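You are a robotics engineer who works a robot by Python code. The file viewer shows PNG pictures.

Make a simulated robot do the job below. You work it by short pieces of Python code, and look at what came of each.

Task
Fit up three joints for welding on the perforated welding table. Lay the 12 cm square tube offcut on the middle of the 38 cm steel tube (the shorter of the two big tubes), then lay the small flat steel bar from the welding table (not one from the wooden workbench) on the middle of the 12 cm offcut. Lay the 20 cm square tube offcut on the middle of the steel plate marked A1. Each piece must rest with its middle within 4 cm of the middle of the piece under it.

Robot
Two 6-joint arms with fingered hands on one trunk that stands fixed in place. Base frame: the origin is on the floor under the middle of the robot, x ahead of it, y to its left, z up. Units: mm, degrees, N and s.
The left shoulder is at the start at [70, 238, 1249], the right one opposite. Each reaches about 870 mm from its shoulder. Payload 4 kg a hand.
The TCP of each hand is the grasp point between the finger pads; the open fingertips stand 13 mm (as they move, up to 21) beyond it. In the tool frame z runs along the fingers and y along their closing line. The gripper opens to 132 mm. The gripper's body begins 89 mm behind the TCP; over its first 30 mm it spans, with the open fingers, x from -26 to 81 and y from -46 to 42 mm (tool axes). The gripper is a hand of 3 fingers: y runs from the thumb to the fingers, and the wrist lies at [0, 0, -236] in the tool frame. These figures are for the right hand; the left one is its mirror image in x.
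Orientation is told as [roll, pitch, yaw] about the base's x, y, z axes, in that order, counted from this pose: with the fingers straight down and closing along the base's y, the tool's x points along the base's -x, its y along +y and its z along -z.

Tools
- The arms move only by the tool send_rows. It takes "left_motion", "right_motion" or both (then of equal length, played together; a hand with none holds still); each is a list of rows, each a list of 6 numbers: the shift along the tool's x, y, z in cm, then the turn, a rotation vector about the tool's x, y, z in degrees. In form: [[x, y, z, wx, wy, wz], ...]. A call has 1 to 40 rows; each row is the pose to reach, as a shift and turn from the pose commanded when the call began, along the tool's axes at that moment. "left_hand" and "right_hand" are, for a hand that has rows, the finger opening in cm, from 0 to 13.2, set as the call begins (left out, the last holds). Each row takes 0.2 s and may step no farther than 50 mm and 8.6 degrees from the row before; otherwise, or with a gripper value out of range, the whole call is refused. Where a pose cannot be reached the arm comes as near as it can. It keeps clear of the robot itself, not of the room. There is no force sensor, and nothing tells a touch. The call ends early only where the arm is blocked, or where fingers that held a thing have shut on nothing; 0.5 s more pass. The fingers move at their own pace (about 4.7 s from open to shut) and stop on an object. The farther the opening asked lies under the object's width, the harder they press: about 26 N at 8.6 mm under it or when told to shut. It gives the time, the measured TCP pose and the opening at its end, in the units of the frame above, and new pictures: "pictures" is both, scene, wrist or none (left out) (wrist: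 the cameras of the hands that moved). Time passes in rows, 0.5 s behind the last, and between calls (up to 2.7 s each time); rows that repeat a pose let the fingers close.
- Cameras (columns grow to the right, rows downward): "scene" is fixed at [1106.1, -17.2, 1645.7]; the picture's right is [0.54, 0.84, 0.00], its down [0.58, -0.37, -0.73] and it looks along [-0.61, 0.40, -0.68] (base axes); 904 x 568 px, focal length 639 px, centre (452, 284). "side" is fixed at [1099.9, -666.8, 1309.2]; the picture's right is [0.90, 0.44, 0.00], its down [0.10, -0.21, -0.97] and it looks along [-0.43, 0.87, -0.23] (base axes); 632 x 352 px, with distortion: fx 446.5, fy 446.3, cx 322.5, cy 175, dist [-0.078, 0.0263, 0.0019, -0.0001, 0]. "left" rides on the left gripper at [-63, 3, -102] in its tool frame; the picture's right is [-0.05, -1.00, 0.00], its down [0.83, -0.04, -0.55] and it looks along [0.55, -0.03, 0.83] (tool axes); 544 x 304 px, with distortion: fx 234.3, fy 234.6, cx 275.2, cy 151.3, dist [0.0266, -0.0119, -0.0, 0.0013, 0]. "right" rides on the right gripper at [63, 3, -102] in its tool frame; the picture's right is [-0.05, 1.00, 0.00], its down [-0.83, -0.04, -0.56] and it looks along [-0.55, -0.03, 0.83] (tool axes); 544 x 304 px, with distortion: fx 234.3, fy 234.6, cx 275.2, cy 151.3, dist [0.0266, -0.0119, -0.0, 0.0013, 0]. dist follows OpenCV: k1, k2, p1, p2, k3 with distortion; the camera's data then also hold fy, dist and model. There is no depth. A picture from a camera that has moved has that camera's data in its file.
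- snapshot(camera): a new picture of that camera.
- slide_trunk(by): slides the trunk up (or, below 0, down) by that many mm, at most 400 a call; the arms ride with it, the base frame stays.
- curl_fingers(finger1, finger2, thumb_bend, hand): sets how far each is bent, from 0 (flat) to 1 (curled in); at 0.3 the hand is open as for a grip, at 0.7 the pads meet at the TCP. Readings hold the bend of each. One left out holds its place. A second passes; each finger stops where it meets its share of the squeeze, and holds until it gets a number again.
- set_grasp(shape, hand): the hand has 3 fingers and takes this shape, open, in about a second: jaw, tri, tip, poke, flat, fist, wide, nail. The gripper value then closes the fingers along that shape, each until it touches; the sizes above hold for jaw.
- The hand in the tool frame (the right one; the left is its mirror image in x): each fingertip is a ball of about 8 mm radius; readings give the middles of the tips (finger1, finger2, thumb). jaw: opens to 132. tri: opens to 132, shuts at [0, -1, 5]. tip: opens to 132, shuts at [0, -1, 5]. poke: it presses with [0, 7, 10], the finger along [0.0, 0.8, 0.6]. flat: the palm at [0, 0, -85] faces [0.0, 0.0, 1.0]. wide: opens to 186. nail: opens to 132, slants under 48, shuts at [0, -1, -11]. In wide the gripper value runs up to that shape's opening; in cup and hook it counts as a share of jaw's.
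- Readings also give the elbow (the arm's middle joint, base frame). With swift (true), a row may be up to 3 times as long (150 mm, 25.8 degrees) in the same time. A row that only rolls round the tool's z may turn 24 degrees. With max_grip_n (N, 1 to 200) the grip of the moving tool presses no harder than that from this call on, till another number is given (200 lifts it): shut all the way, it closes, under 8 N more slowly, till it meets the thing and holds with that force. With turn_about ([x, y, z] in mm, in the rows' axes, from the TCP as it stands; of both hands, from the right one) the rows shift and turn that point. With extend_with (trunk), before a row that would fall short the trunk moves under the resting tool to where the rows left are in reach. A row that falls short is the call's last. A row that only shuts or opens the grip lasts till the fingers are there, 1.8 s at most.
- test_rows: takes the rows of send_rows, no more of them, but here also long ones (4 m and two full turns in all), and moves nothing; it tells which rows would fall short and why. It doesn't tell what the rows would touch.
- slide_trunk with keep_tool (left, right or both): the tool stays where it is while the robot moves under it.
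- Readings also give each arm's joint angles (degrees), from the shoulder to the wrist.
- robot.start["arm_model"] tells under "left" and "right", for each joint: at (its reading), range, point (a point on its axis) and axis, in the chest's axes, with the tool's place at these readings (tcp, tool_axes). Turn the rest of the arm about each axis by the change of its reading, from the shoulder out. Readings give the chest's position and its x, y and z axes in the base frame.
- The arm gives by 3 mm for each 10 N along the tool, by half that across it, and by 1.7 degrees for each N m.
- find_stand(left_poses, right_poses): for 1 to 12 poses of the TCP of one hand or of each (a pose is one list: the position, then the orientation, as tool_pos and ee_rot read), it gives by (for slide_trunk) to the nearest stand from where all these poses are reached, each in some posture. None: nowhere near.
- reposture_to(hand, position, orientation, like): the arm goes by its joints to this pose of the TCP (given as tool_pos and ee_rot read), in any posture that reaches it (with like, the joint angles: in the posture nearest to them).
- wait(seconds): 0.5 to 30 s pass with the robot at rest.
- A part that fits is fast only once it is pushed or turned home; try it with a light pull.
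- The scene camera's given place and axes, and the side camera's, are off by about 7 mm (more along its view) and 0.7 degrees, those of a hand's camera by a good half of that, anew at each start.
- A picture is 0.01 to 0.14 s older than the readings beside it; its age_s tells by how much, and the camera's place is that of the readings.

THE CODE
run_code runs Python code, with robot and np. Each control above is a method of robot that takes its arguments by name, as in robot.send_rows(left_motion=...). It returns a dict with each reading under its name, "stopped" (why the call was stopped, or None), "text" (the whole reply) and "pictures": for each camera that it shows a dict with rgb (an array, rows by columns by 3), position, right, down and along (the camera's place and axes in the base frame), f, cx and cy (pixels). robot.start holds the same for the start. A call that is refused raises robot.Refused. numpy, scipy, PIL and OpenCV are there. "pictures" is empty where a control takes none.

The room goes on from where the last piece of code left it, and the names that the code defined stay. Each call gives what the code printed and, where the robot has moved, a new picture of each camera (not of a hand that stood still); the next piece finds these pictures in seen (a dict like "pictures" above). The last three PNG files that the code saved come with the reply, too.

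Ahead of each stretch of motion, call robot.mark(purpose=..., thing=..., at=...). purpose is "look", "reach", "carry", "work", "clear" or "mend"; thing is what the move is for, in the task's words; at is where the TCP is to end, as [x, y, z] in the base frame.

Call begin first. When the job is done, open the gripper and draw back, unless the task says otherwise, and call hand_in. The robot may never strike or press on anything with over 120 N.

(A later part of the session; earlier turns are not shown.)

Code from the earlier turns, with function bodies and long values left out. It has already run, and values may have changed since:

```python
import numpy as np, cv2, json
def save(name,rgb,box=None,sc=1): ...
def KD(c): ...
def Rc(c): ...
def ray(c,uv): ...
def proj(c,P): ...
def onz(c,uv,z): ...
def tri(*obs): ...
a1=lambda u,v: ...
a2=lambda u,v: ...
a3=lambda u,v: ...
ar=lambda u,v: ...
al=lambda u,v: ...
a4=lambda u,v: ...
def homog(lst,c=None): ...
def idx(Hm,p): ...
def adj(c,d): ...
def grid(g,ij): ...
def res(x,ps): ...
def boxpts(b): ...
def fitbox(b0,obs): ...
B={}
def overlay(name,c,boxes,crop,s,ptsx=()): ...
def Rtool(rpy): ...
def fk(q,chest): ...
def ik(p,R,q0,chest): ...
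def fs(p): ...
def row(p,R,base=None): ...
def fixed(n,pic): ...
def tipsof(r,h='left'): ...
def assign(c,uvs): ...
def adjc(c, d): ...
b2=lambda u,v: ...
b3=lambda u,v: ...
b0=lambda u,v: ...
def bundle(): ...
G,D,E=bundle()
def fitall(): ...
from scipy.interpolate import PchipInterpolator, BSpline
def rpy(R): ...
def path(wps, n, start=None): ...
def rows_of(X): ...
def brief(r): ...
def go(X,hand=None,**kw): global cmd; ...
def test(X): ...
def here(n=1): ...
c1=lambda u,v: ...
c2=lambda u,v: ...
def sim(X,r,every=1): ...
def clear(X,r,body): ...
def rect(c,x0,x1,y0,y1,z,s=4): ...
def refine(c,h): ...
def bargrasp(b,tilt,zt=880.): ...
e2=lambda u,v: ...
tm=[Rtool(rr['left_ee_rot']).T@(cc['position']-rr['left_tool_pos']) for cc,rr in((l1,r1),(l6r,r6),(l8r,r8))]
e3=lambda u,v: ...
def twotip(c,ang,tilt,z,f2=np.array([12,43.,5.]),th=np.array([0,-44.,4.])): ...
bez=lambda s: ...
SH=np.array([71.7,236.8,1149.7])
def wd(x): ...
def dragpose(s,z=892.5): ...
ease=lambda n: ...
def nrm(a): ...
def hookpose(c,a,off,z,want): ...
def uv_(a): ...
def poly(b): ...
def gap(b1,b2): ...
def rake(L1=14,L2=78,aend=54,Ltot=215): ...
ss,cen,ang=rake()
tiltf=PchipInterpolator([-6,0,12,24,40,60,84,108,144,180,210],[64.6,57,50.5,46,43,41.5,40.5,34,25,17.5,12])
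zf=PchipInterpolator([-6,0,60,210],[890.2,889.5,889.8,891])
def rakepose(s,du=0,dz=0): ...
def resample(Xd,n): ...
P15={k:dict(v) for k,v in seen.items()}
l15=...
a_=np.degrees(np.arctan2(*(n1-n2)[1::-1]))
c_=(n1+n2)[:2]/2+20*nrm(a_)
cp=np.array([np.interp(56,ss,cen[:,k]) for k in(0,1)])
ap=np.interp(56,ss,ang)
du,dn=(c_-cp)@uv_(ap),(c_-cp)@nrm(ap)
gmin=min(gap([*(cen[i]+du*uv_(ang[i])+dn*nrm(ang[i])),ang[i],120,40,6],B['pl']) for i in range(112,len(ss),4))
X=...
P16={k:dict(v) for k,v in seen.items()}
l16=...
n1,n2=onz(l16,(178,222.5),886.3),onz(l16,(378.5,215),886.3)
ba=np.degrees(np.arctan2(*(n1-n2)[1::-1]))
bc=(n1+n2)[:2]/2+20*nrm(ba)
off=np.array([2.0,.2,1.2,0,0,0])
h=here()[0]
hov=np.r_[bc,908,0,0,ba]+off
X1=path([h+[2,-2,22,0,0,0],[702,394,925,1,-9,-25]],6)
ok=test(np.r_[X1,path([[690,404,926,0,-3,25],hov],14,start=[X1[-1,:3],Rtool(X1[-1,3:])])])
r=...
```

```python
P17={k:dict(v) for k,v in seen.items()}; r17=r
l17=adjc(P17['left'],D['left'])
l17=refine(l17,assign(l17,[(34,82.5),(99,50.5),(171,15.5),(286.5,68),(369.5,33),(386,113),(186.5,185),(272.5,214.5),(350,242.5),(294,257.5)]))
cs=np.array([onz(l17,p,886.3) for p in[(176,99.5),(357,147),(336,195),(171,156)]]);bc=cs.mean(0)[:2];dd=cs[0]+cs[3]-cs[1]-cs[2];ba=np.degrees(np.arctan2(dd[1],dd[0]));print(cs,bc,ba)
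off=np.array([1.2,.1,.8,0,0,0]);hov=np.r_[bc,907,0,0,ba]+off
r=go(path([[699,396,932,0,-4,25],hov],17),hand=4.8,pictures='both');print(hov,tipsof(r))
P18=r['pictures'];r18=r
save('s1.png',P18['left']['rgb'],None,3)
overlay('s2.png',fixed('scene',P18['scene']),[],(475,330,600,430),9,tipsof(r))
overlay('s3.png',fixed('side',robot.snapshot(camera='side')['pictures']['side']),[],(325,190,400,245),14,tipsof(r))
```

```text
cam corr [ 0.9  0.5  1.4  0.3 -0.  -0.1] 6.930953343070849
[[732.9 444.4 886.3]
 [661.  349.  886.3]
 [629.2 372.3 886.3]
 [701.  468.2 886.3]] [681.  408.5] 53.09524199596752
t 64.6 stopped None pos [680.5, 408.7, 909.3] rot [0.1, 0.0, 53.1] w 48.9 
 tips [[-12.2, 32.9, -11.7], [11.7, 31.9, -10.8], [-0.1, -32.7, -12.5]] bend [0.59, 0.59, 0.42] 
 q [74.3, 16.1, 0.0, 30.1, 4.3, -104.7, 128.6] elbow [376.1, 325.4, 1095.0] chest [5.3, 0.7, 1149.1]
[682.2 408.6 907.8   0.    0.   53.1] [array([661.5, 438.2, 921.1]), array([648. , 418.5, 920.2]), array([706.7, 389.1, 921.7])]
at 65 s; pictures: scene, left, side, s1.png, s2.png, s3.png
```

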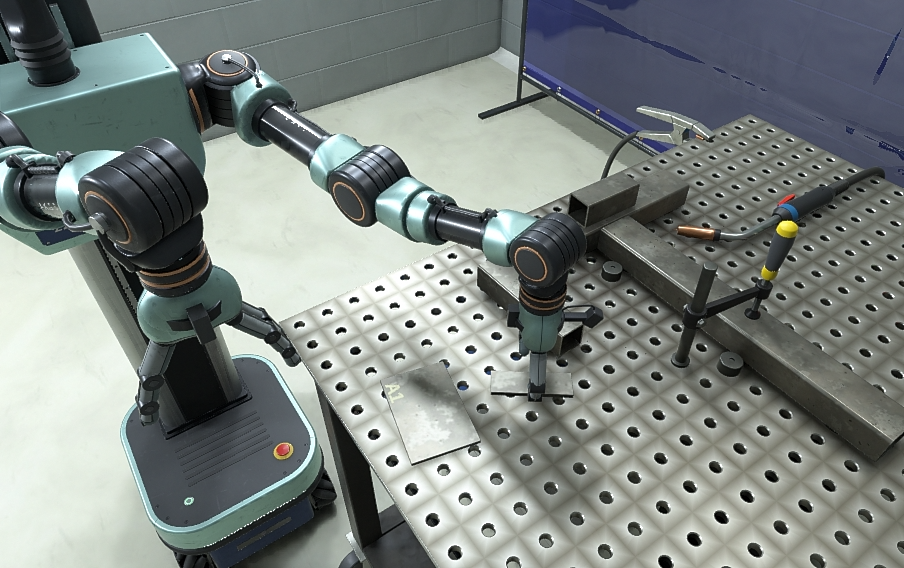

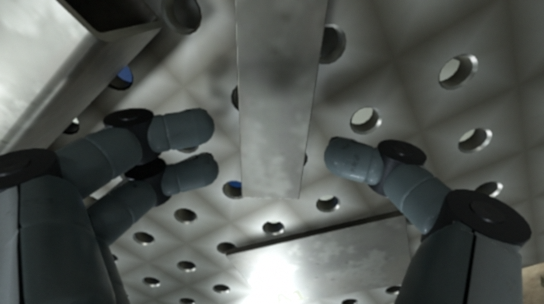

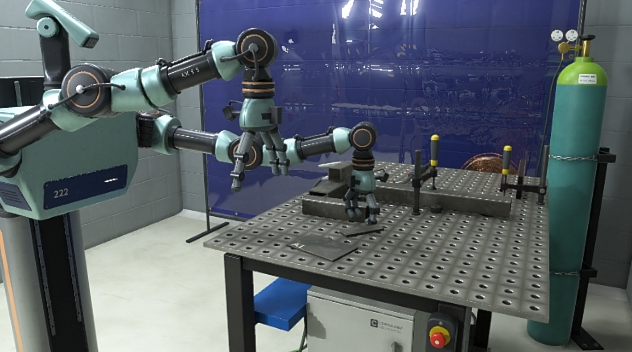

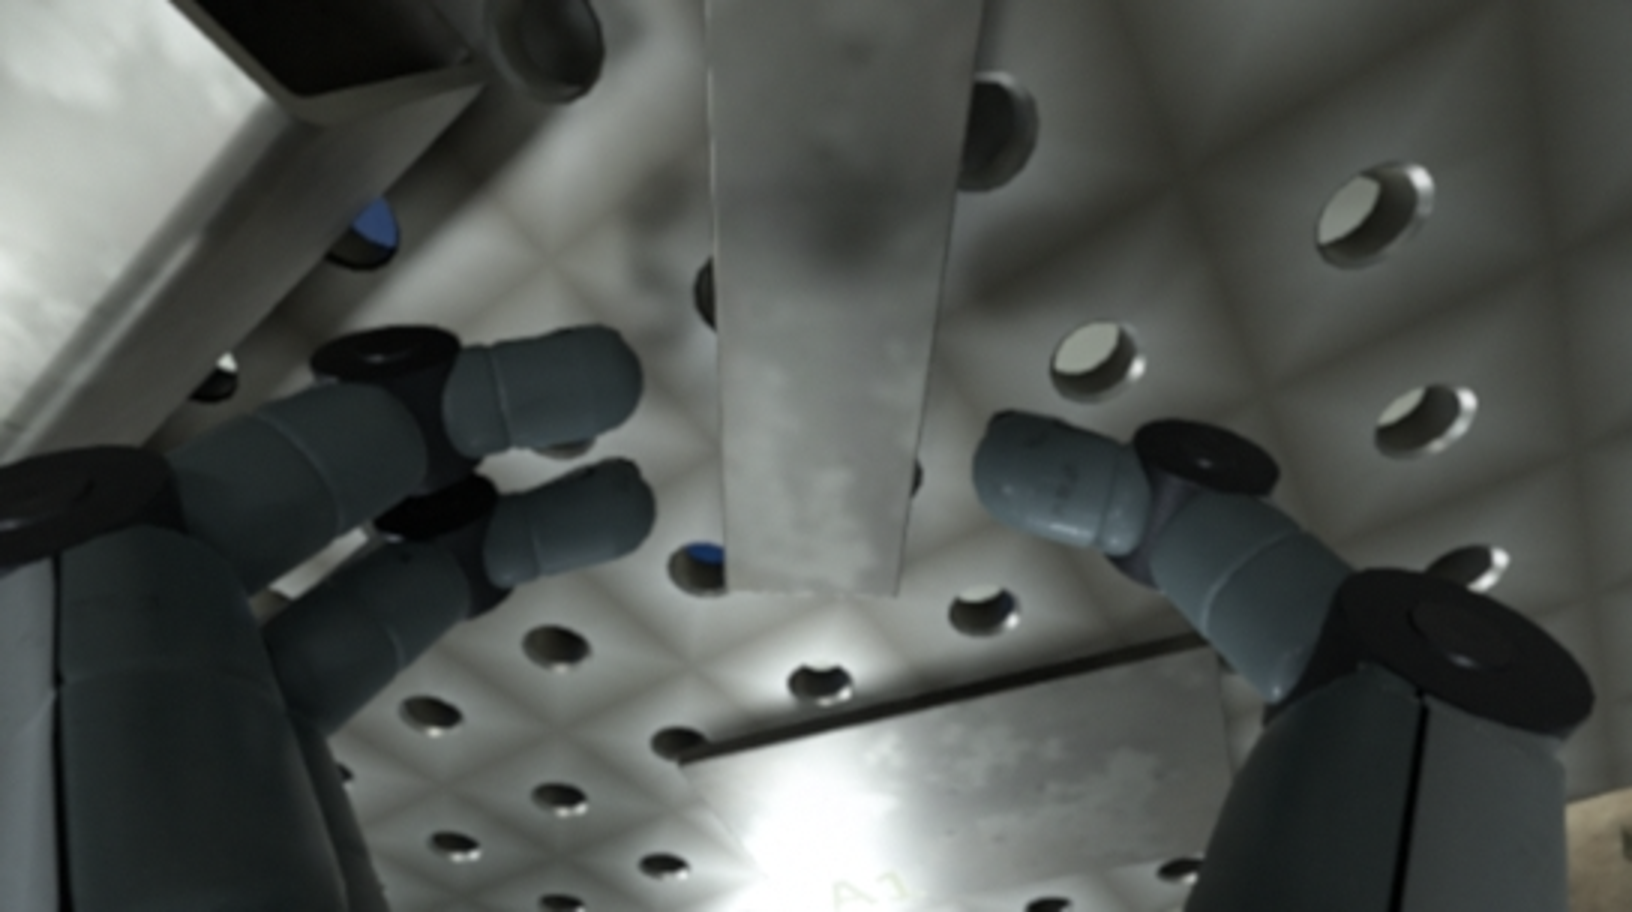

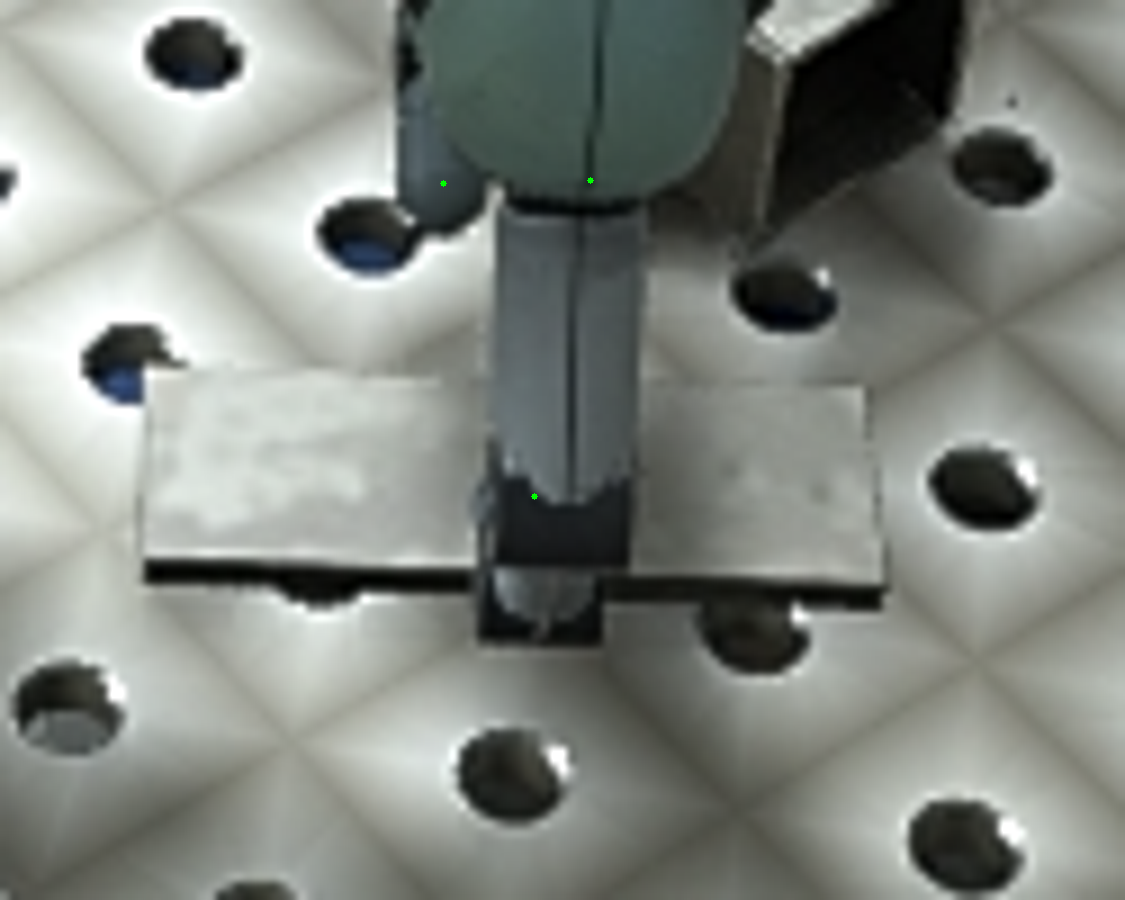

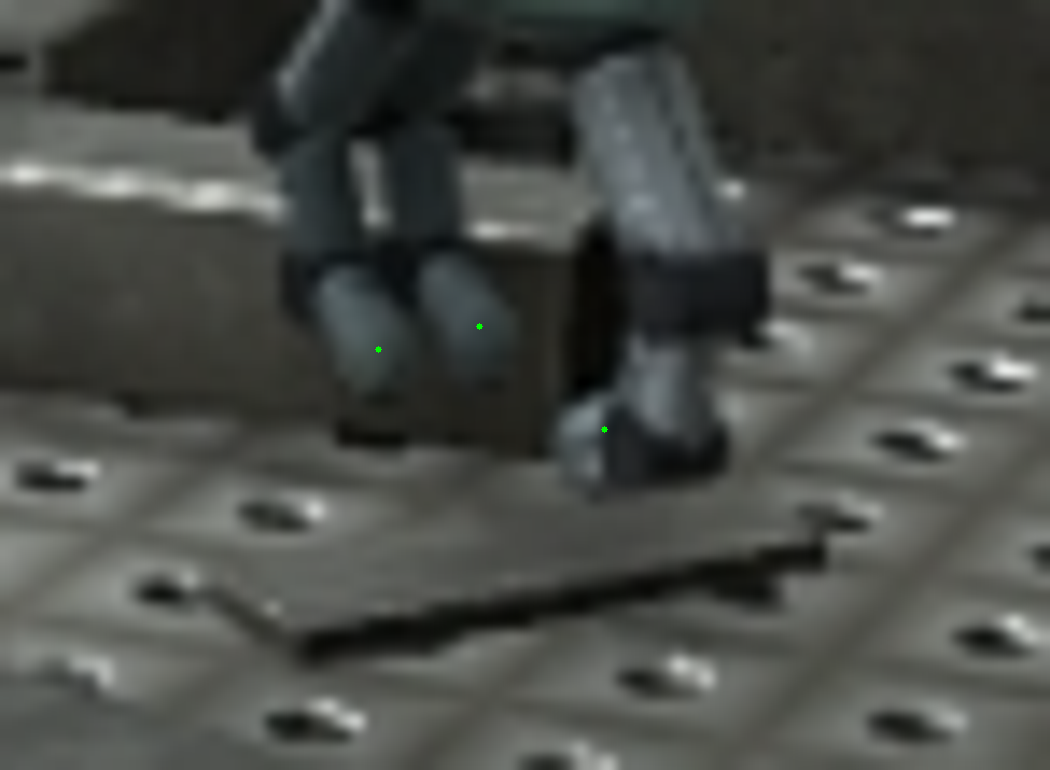

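```python
l18=adjc(P18['left'],D['left'])
l18=refine(l18,assign(l18,[al(*p) for p in[(1375,215),(1098,361),(1426,421),(984,610),(820,684),(557,647),(431,715),(560,800),(665,865),(509,847)]]))
R18=Rtool(r18['left_ee_rot']);p18=np.array(r18['left_tool_pos'])
tmean=np.mean(tm,0);ptrue=l18['position']-R18@tmean;print('TCP from camera',ptrue)
def onx(c,uv,xt,p,R):
    o,d=ray(c,uv);o2,d2=R.T@(o-p),R.T@d;v=o2+d2*(xt-o2[0])/d2[0];return v,p+R@v
print('PIP face centre',onx(l18,al(30,495),-23,ptrue,R18),'inner rim',onx(l18,al(170,470),-23,ptrue,R18))
print('DIP',onx(l18,al(385,350),-22,ptrue,R18),'thumb DIP',onx(l18,al(1205,458),-10,ptrue,R18),'thumb PIP',onx(l18,al(1460,640),-11,ptrue,R18))
print('t20 lower near edge',onz(l18,al(485,88),882),onz(l18,al(200,385),882))
e=[onz(l18,al(*p),886.3) for p in[(726,590),(898,597),(706,10),(982,10)]];print([( ((q[:2]-bc)@uv_(ba)).round(1),((q[:2]-bc)@nrm(ba)).round(1)) for q in e])
print('TCP off bar centre',(ptrue[:2]-bc)@uv_(ba),(ptrue[:2]-bc)@nrm(ba))
```

```text
cam corr [ 4.2 -4.5  0.4 -0.7 -1.4  0.7] 758.3906438974011
TCP from camera [685.9 408.6 905.4]
PIP face centre (array([-23. ,  60.7, -57.7]), array([651.3, 463.4, 963.2])) inner rim (array([-23.,  53., -54.]), array([657.5, 458.8, 959.5]))
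DIP (array([-22. ,  49.1, -29.9]), array([659.9, 455.7, 935.4])) thumb DIP (array([-10. , -45.3, -27.8]), array([728.2, 389.4, 933.1])) thumb PIP (array([-11. , -54.6, -56.5]), array([736.3, 384.6, 961.8]))
t20 lower near edge [665.9 474.7 882. ] [576.6 472.6 882. ]
[(np.float64(-59.5), np.float64(-19.1)), (np.float64(-59.9), np.float64(21.4)), (np.float64(55.4), np.float64(-15.9)), (np.float64(56.5), np.float64(23.1))]
TCP off bar centre 3.10254745097848 3.8319173117640357
at 65 s; pictures: none, as the robot has not moved
```

```python
l18=adjc(P18['left'],D['left'])
l18=refine(l18,assign(l18,[al(*p) for p in[(1375,215),(1098,361),(1426,421),(984,610),(820,684),(557,647),(431,715),(560,800),(665,865)]]))
ptrue=l18['position']-R18@tmean;print('TCP from camera',ptrue)
print('PIP face centre',onx(l18,al(30,495),-23,ptrue,R18),'inner rim',onx(l18,al(170,470),-23,ptrue,R18))
print('DIP',onx(l18,al(385,350),-22,ptrue,R18),'tip',onx(l18,al(588,380),-12,ptrue,R18),'thumb tip',onx(l18,al(1030,466),0,ptrue,R18),'thumb DIP',onx(l18,al(1205,458),-10,ptrue,R18),'thumb PIP',onx(l18,al(1460,640),-11,ptrue,R18))
print('t20 lower near edge',onz(l18,al(485,88),882),onz(l18,al(200,385),882))
e=[onz(l18,al(*p),886.3) for p in[(726,590),(898,597),(706,10),(982,10)]];print([( float(((q[:2]-bc)@uv_(ba)).round(1)),float(((q[:2]-bc)@nrm(ba)).round(1))) for q in e])
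print('TCP off bar centre',(ptrue[:2]-bc)@uv_(ba),(ptrue[:2]-bc)@nrm(ba))
```

```text
cam corr [-0.2 -1.4  0.8  0.  -0.1 -0.1] 4.3594897744147225
TCP from camera [680.7 408.8 906.9]
PIP face centre (array([-23. ,  58. , -57.5]), array([648.2, 461.9, 964.5])) inner rim (array([-23. ,  50.8, -53.7]), array([654. , 457.6, 960.7]))
DIP (array([-22. ,  47.2, -29.2]), array([656.2, 454.7, 936.2])) tip (array([-12. ,  30.8, -15.2]), array([663.3, 436.9, 922.2])) thumb tip (array([  0. , -32. , -13.1]), array([706.3, 389.6, 919.9])) thumb DIP (array([-10. , -49.4, -24.5]), array([726.2, 387.1, 931.2])) thumb PIP (array([-11. , -58.5, -54.7]), array([734.2, 382.4, 961.4]))
t20 lower near edge [662.  474.2 882. ] [574.1 469.8 882. ]
[(-61.1, -19.3), (-61.0, 21.2), (53.5, -19.0), (55.5, 20.5)]
TCP off bar centre 0.0709186334728764 -0.4619766242320474
at 65 s; pictures: none, as the robot has not moved
```

```python
gn=hov+np.r_[-3*uv_(ba)+.7*nrm(ba),-31,0,0,0]
X=path([gn],6)
if test(X):
    robot.mark(purpose="reach",thing="small flat steel bar",at=gn[:3].round().tolist())
    r=go(X,pictures='wrist');print(gn,tipsof(r));r19=r;P19=r['pictures']
    save('s1.png',P19['left']['rgb'],None,3)
    if max(t[2] for t in tipsof(r))<893.5:
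        r=go(here(1),hand=0,max_grip_n=7,pictures='wrist');print(tipsof(r));r20=r;P20=r['pictures']
        save('s2.png',P20['left']['rgb'],None,3)
    save('s3.png',robot.snapshot(camera='side')['pictures']['side']['rgb'],(325,195,400,250),14)
```

```text
every row is in reach
left fingertips at the last pose, as now bent (base frame): [[661.0, 434.0, 887.0], [647.0, 415.0, 887.0], [706.0, 385.0, 888.0]]
t 66.2 stopped None pos [680.0, 404.5, 877.4] rot [0.1, -0.1, 53.1] w 48.9 
 tips [[-12.2, 32.9, -11.7], [11.7, 31.9, -10.8], [-0.1, -32.7, -12.5]] bend [0.59, 0.59, 0.42] 
 q [70.6, 15.9, 0.0, 31.6, 5.2, -102.6, 129.2] elbow [368.1, 323.3, 1076.3] chest [3.4, 0.5, 1150.0]
[681.  405.7 876.8   0.    0.   53.1] [array([661. , 434. , 889.2]), array([647.5, 414.3, 888.2]), array([706.2, 384.9, 889.8])]
t 67.4 stopped None pos [679.9, 404.4, 877.0] rot [0.2, 0.0, 53.2] w 36.7 
 tips [[-12.3, 25.8, -10.8], [11.7, 26.0, -11.0], [-0.1, -27.4, -11.8]] bend [0.64, 0.64, 0.46] 
 q [70.8, 15.8, 0.0, 31.0, 5.1, -102.4, 129.2] elbow [370.5, 326.7, 1077.5] chest [3.5, 0.5, 1149.9]
[array([666.6, 429.7, 887.9]), array([652.1, 410.6, 888.1]), array([701.9, 388. , 888.7])]
at 67 s; pictures: scene, left, side, s1.png, s2.png, s3.png
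```

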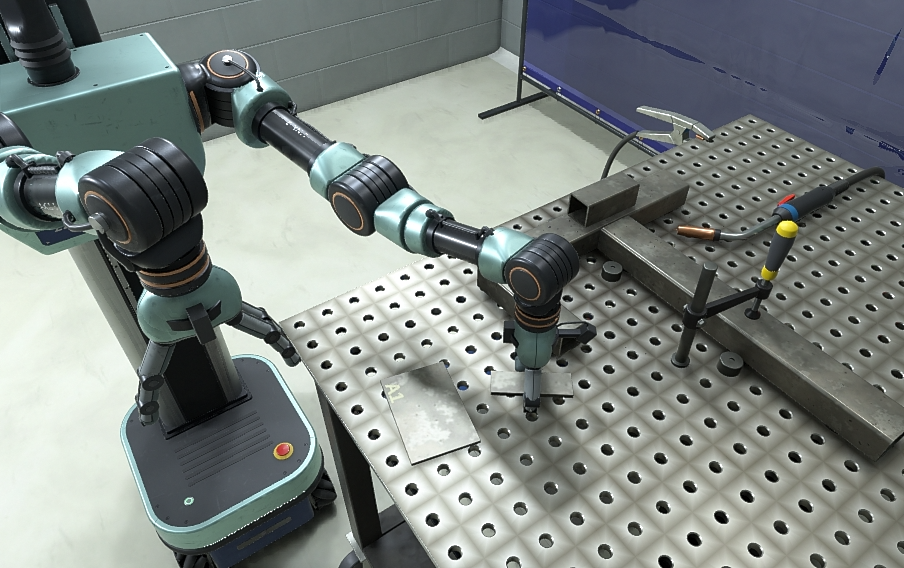

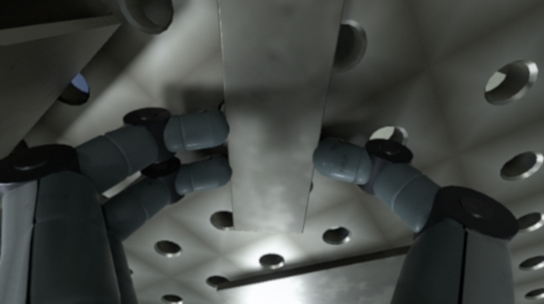

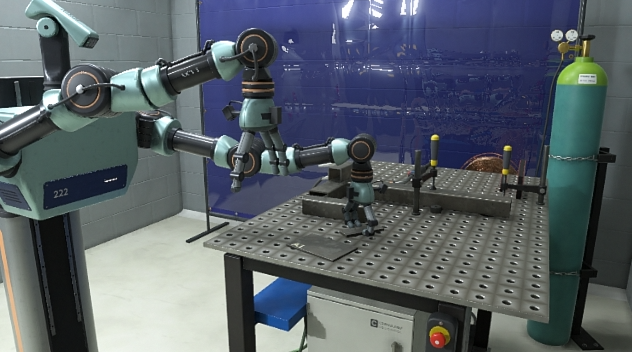

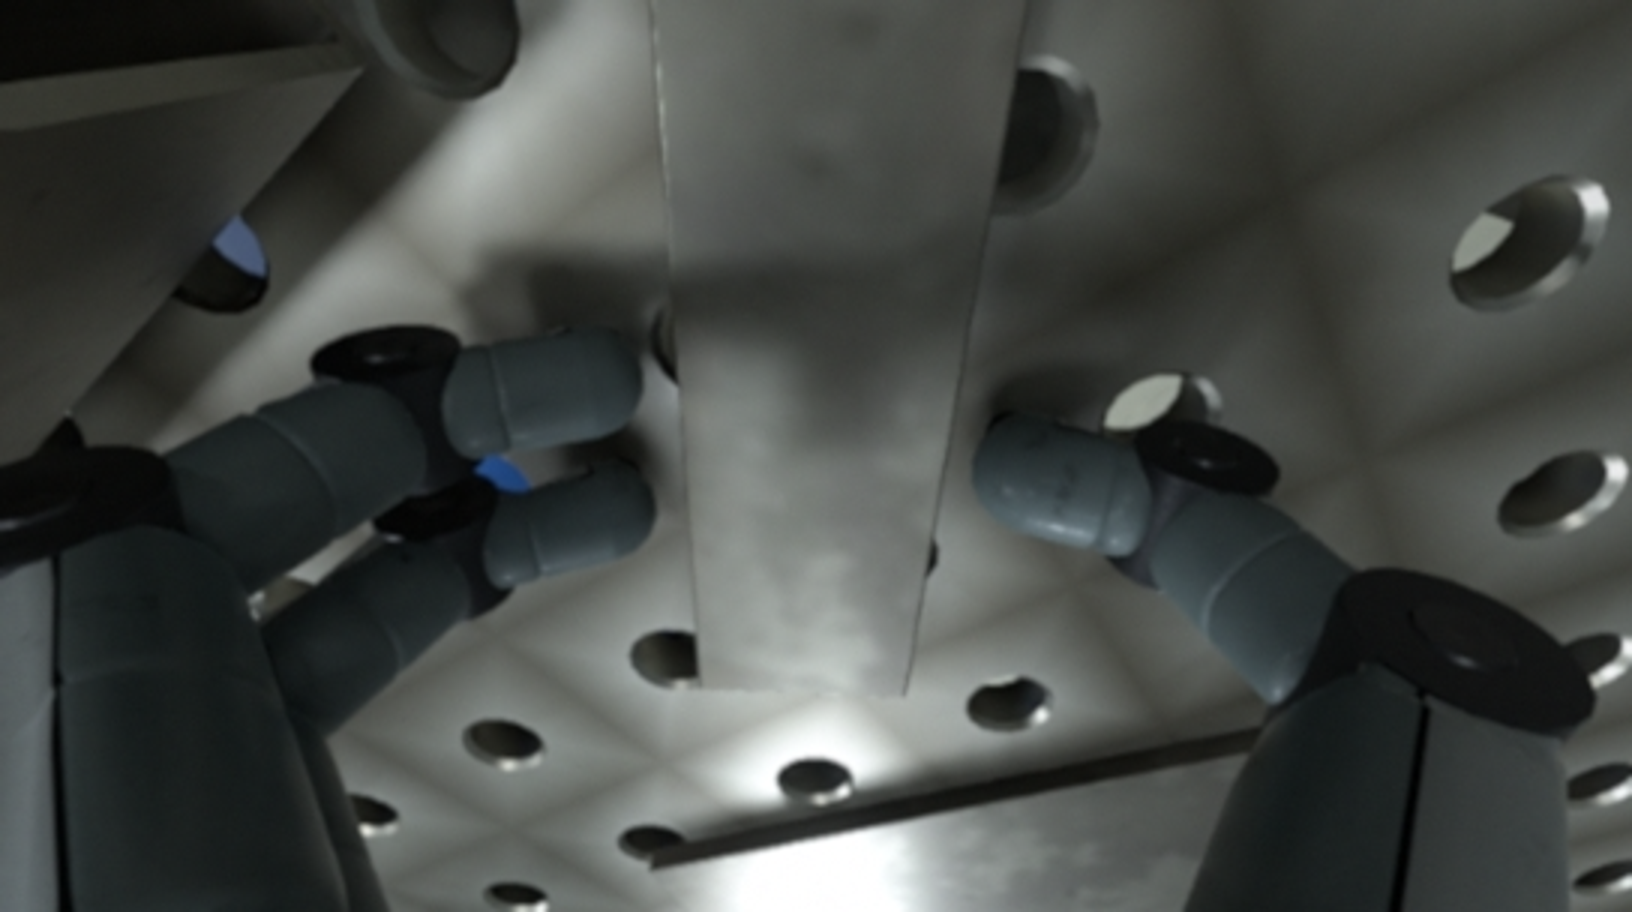

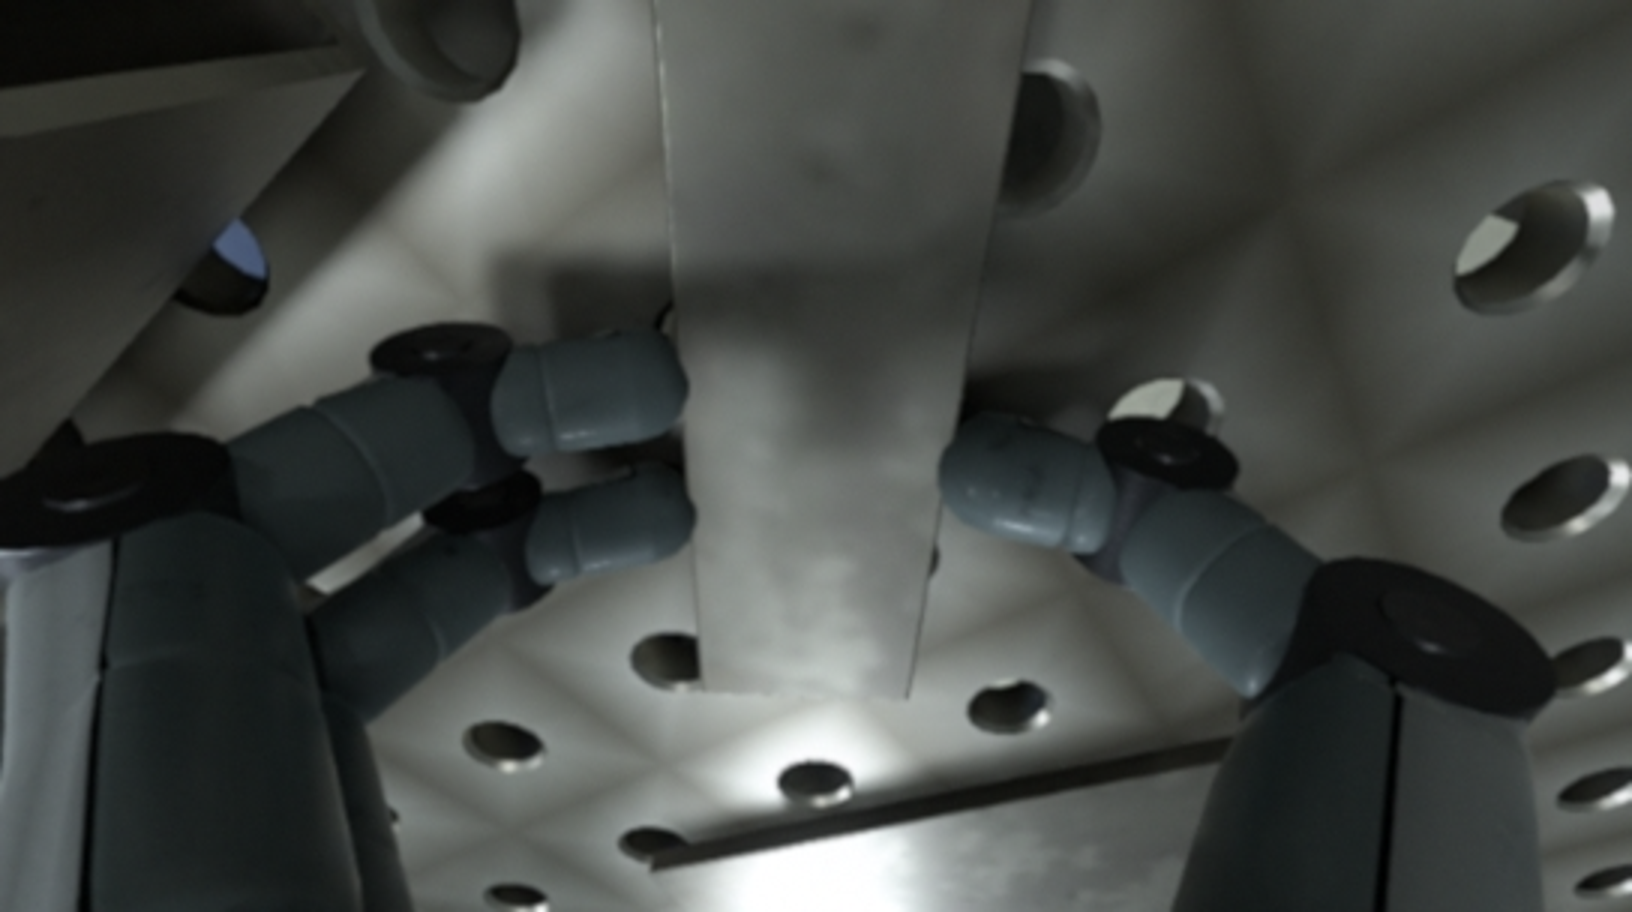

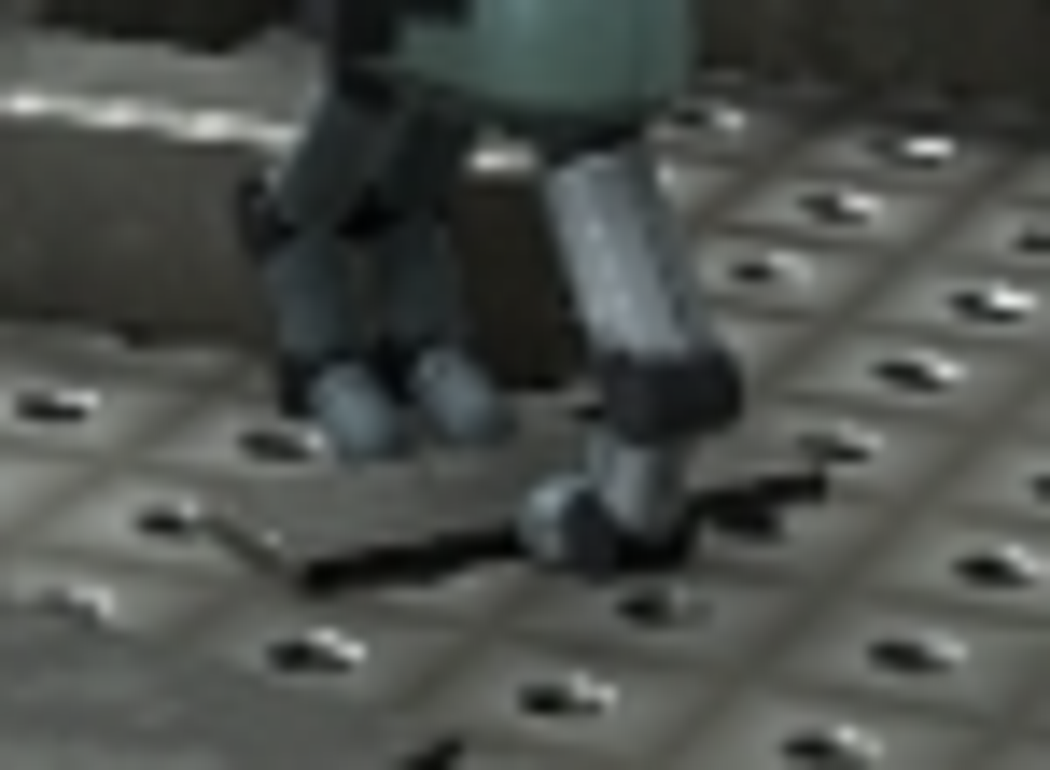

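```python
def holefit(c,ijs,it=2,zt=None):
    # sub-pixel hole centres: best ring of gradient in the rectified picture
    out=[]
    for ij in ijs:
        P=grid(G,ij)[0];s=8
        im=cv2.cvtColor(rect(c,P[0]-14,P[0]+14,P[1]-14,P[1]+14,G[2],s),cv2.COLOR_RGB2GRAY).astype(np.float32)
        im=cv2.GaussianBlur(np.log(im+10),(0,0),2);gx,gy=cv2.Sobel(im,cv2.CV_32F,1,0),cv2.Sobel(im,cv2.CV_32F,0,1)
        th=np.linspace(0,2*np.pi,72,endpoint=False);best=(-1,)
        for rad in(7.9,8.2,8.5):
            for dx in range(-28,29):
                xs=np.round(14*s+dx+rad*s*np.cos(th)).astype(int);dys=np.arange(-28,29)[:,None];ys=np.round(14*s+dys+rad*s*np.sin(th)).astype(int)
                v=np.sqrt(np.abs(gx[ys,xs]*np.cos(th)+gy[ys,xs]*np.sin(th))).sum(1);k=v.argmax()
                if v[k]>best[0]: best=(v[k],dx,dys[k,0],rad)
        out.append((tuple(proj(c,P+[best[1]/s,-best[2]/s,0])[0]),ij))
    return out
ijs=[(8,4),(8,3),(6,3),(5,3),(5,4),(4,4),(8,2)]
for nm,PP,rr in(('hover',P18,r18),('down',P19,r19),('shut',P20,r20)):
    c=adjc(PP['left'],D['left']);vis=[ij for ij in ijs if 10<proj(c,grid(G,ij))[0][0]<535 and 10<proj(c,grid(G,ij))[0][1]<295 and ij!=(4,4)]
    c=refine(c,holefit(c,vis));Rr=Rtool(rr['left_ee_rot']);print(nm,vis,'TCP',c['position']-Rr@tmean,'reading',rr['left_tool_pos'],'cam given',PP['left']['position'])
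    if nm=='shut': l20=c
pt=l20['position']-Rr@tmean
print([onx(l20,al(*p),x,pt,Rr) for p,x in(((636,384),-12),((650,512),12),((994,467),0))])
```

```text
cam corr [-0.4 -0.8  0.4  0.2  0.3  0. ] 12.472286506883552
hover [(8, 4), (8, 3), (6, 3), (5, 3), (5, 4), (8, 2)] TCP [680.4 408.6 907.5] reading [680.5, 408.7, 909.3] cam given [ 715.7  459.8 1010.6]
cam corr [ 1.3 -1.1  0.5  0.2 -0.5  0.2] 28.68307791774249
down [(8, 4), (8, 3), (6, 3), (5, 3), (5, 4), (8, 2)] TCP [681.  403.8 876.6] reading [680.0, 404.5, 877.4] cam given [714.7 455.6 980.1]
cam corr [ 1.   0.9  0.   0.5 -0.1 -0. ] 19.74633710555548
shut [(8, 4), (8, 3), (6, 3), (5, 3), (5, 4), (8, 2)] TCP [679.7 404.2 876.6] reading [679.9, 404.4, 877.0] cam given [714.6 457.  978.5]
[(array([-12. ,  24.9, -13.7]), array([667. , 428.6, 890.4])), (array([ 12. ,  25.7, -11.2]), array([652. , 409.9, 887.8])), (array([  0. , -26.7, -12.2]), array([701.1, 388.2, 888.7]))]
at 67 s; pictures: none, as the robot has not moved
```

```python
robot.mark(purpose="carry",thing="small flat steel bar",at=[478,731,980])
X=np.array([gn+[0,0,dz,0,0,0] for dz in(.3,2,6,12,19,24,26)])
r=go(X,hand=0,max_grip_n=10,pictures='wrist');print(tipsof(r));r21=r;P21=r['pictures']
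save('s2.png',P21['left']['rgb'],None,3)
save('s3.png',robot.snapshot(camera='side')['pictures']['side']['rgb'],(325,190,400,245),14)
```

```text
t 69.2 stopped None pos [680.9, 405.5, 902.2] rot [0.2, 0.0, 53.2] w 31.7 
 tips [[-12.3, 23.1, -11.2], [12.1, 23.6, -10.5], [-0.2, -26.9, -10.8]] bend [0.65, 0.65, 0.48] 
 q [73.0, 15.9, 0.0, 31.7, 4.7, -105.1, 129.0] elbow [372.4, 326.7, 1088.8] chest [4.5, 1.6, 1148.0]
[array([669.8, 429.2, 913.5]), array([654.8, 409.9, 912.8]), array([702.6, 389.5, 912.9])]
at 69 s; pictures: scene, left, side, s2.png, s3.png
```

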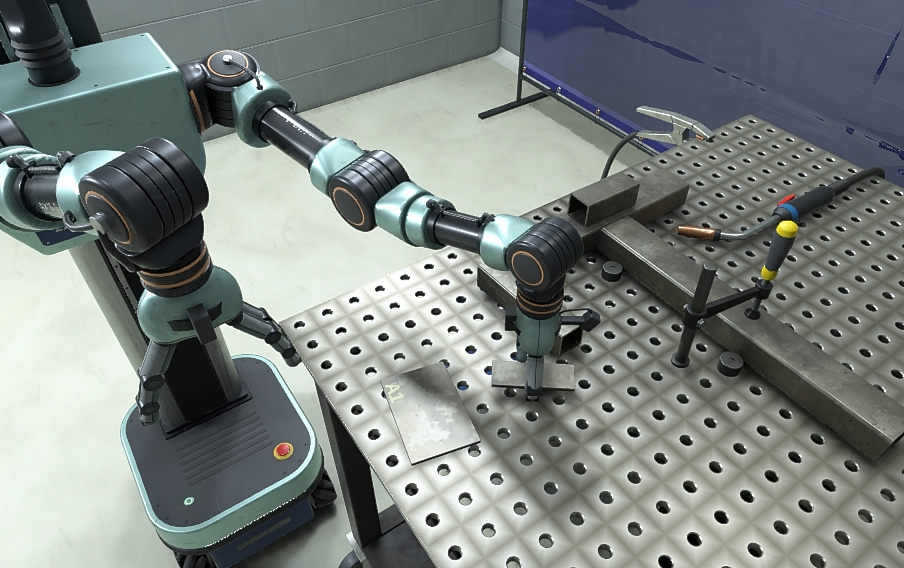

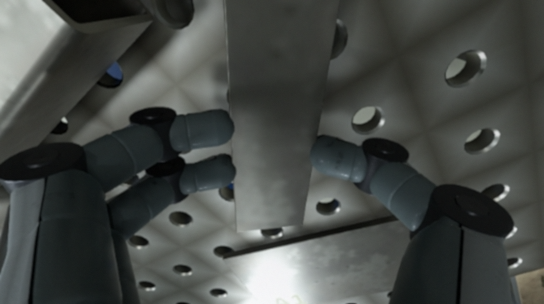

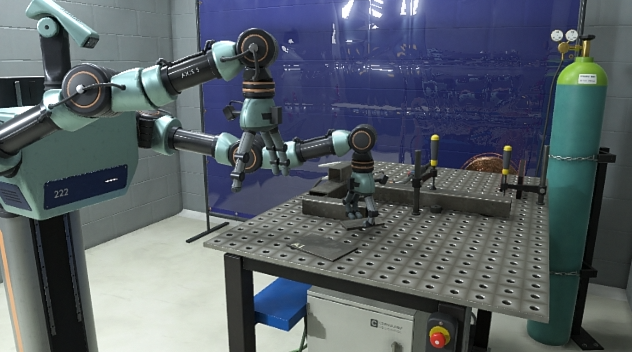

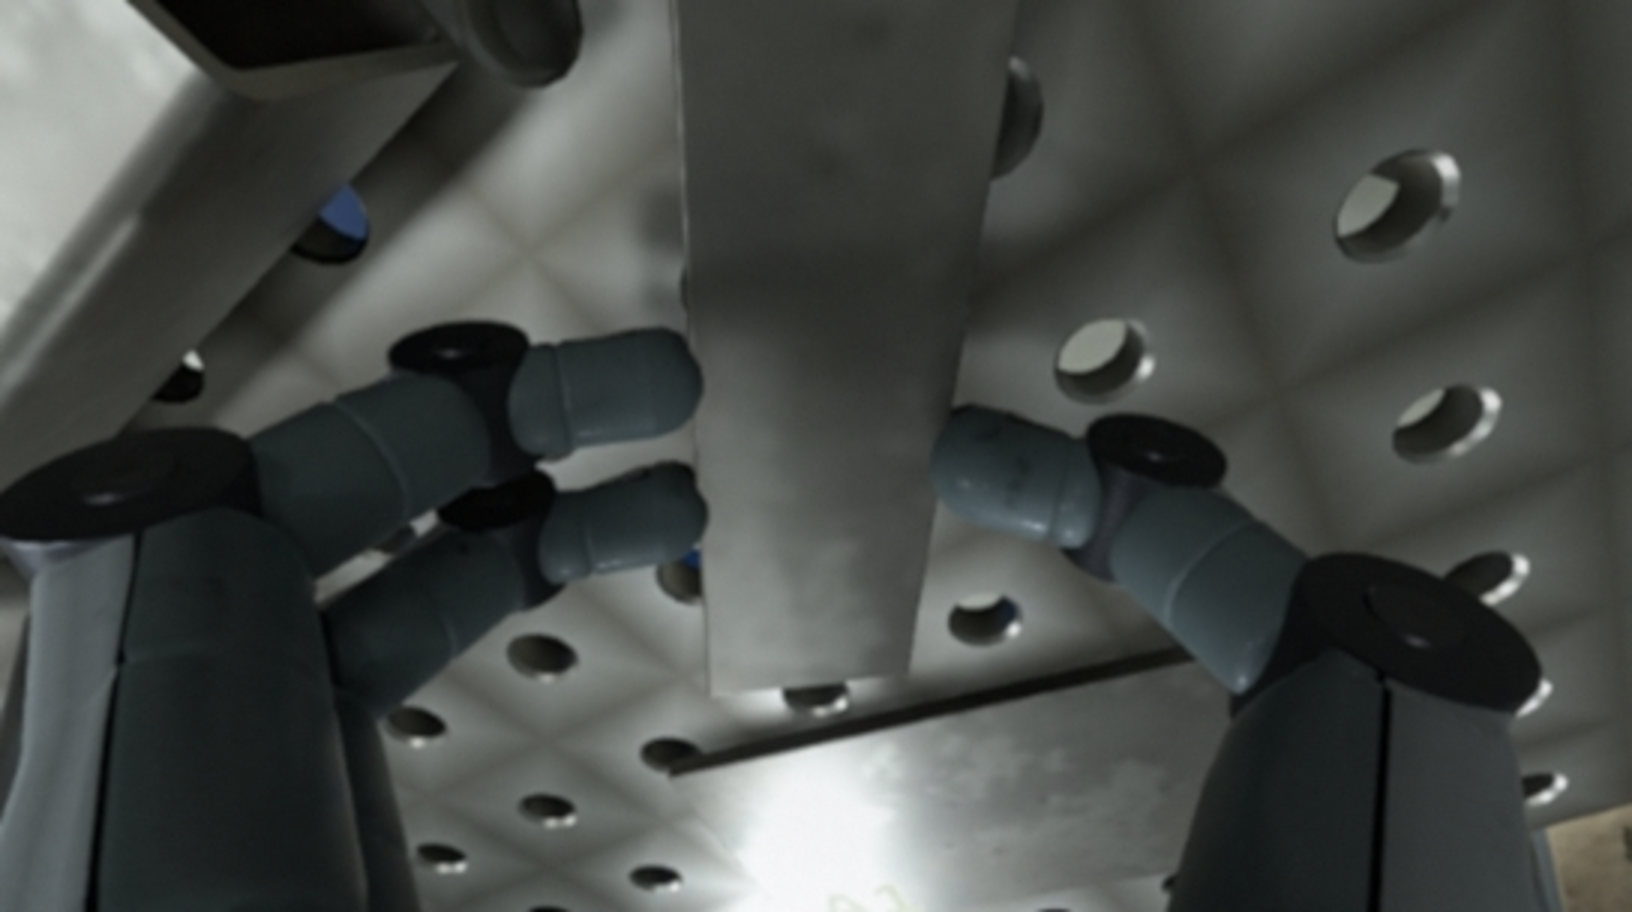

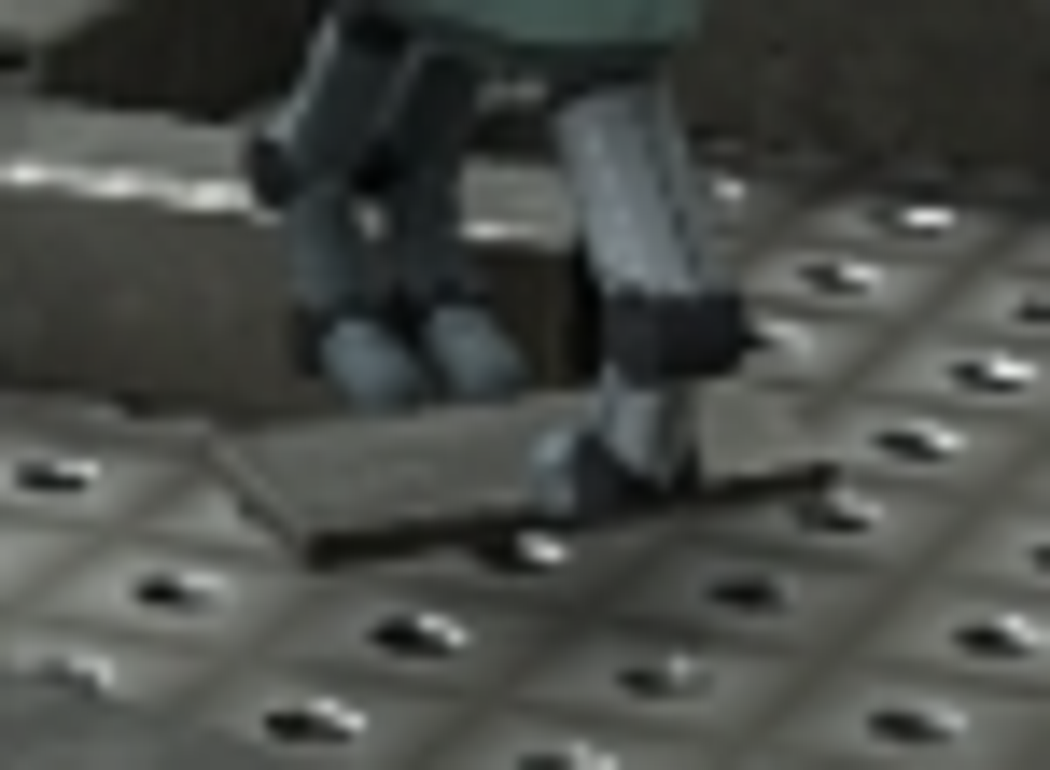

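```python
P22={n:robot.snapshot(camera=n)['pictures'][n] for n in('left','scene','side')}
print('change in hand picture',np.abs(P22['left']['rgb'].astype(int)-P21['left']['rgb']).max())
l22=adjc(P22['left'],D['left']);l22=refine(l22,holefit(l22,[(8,4),(8,3),(6,3),(5,4),(8,2)]))
save('s1.png',P22['left']['rgb'],(150,0,400,250),4)
save('s2.png',P22['scene']['rgb'],(480,340,590,415),11)
save('s3.png',P22['side']['rgb'],(325,190,400,245),14)
```

```text
change in hand picture 8
cam corr [-0.3 -0.1  2.1 -0.   0.3  0. ] 3.3853598254924617
at 69 s; pictures: s1.png, s2.png, s3.png
```

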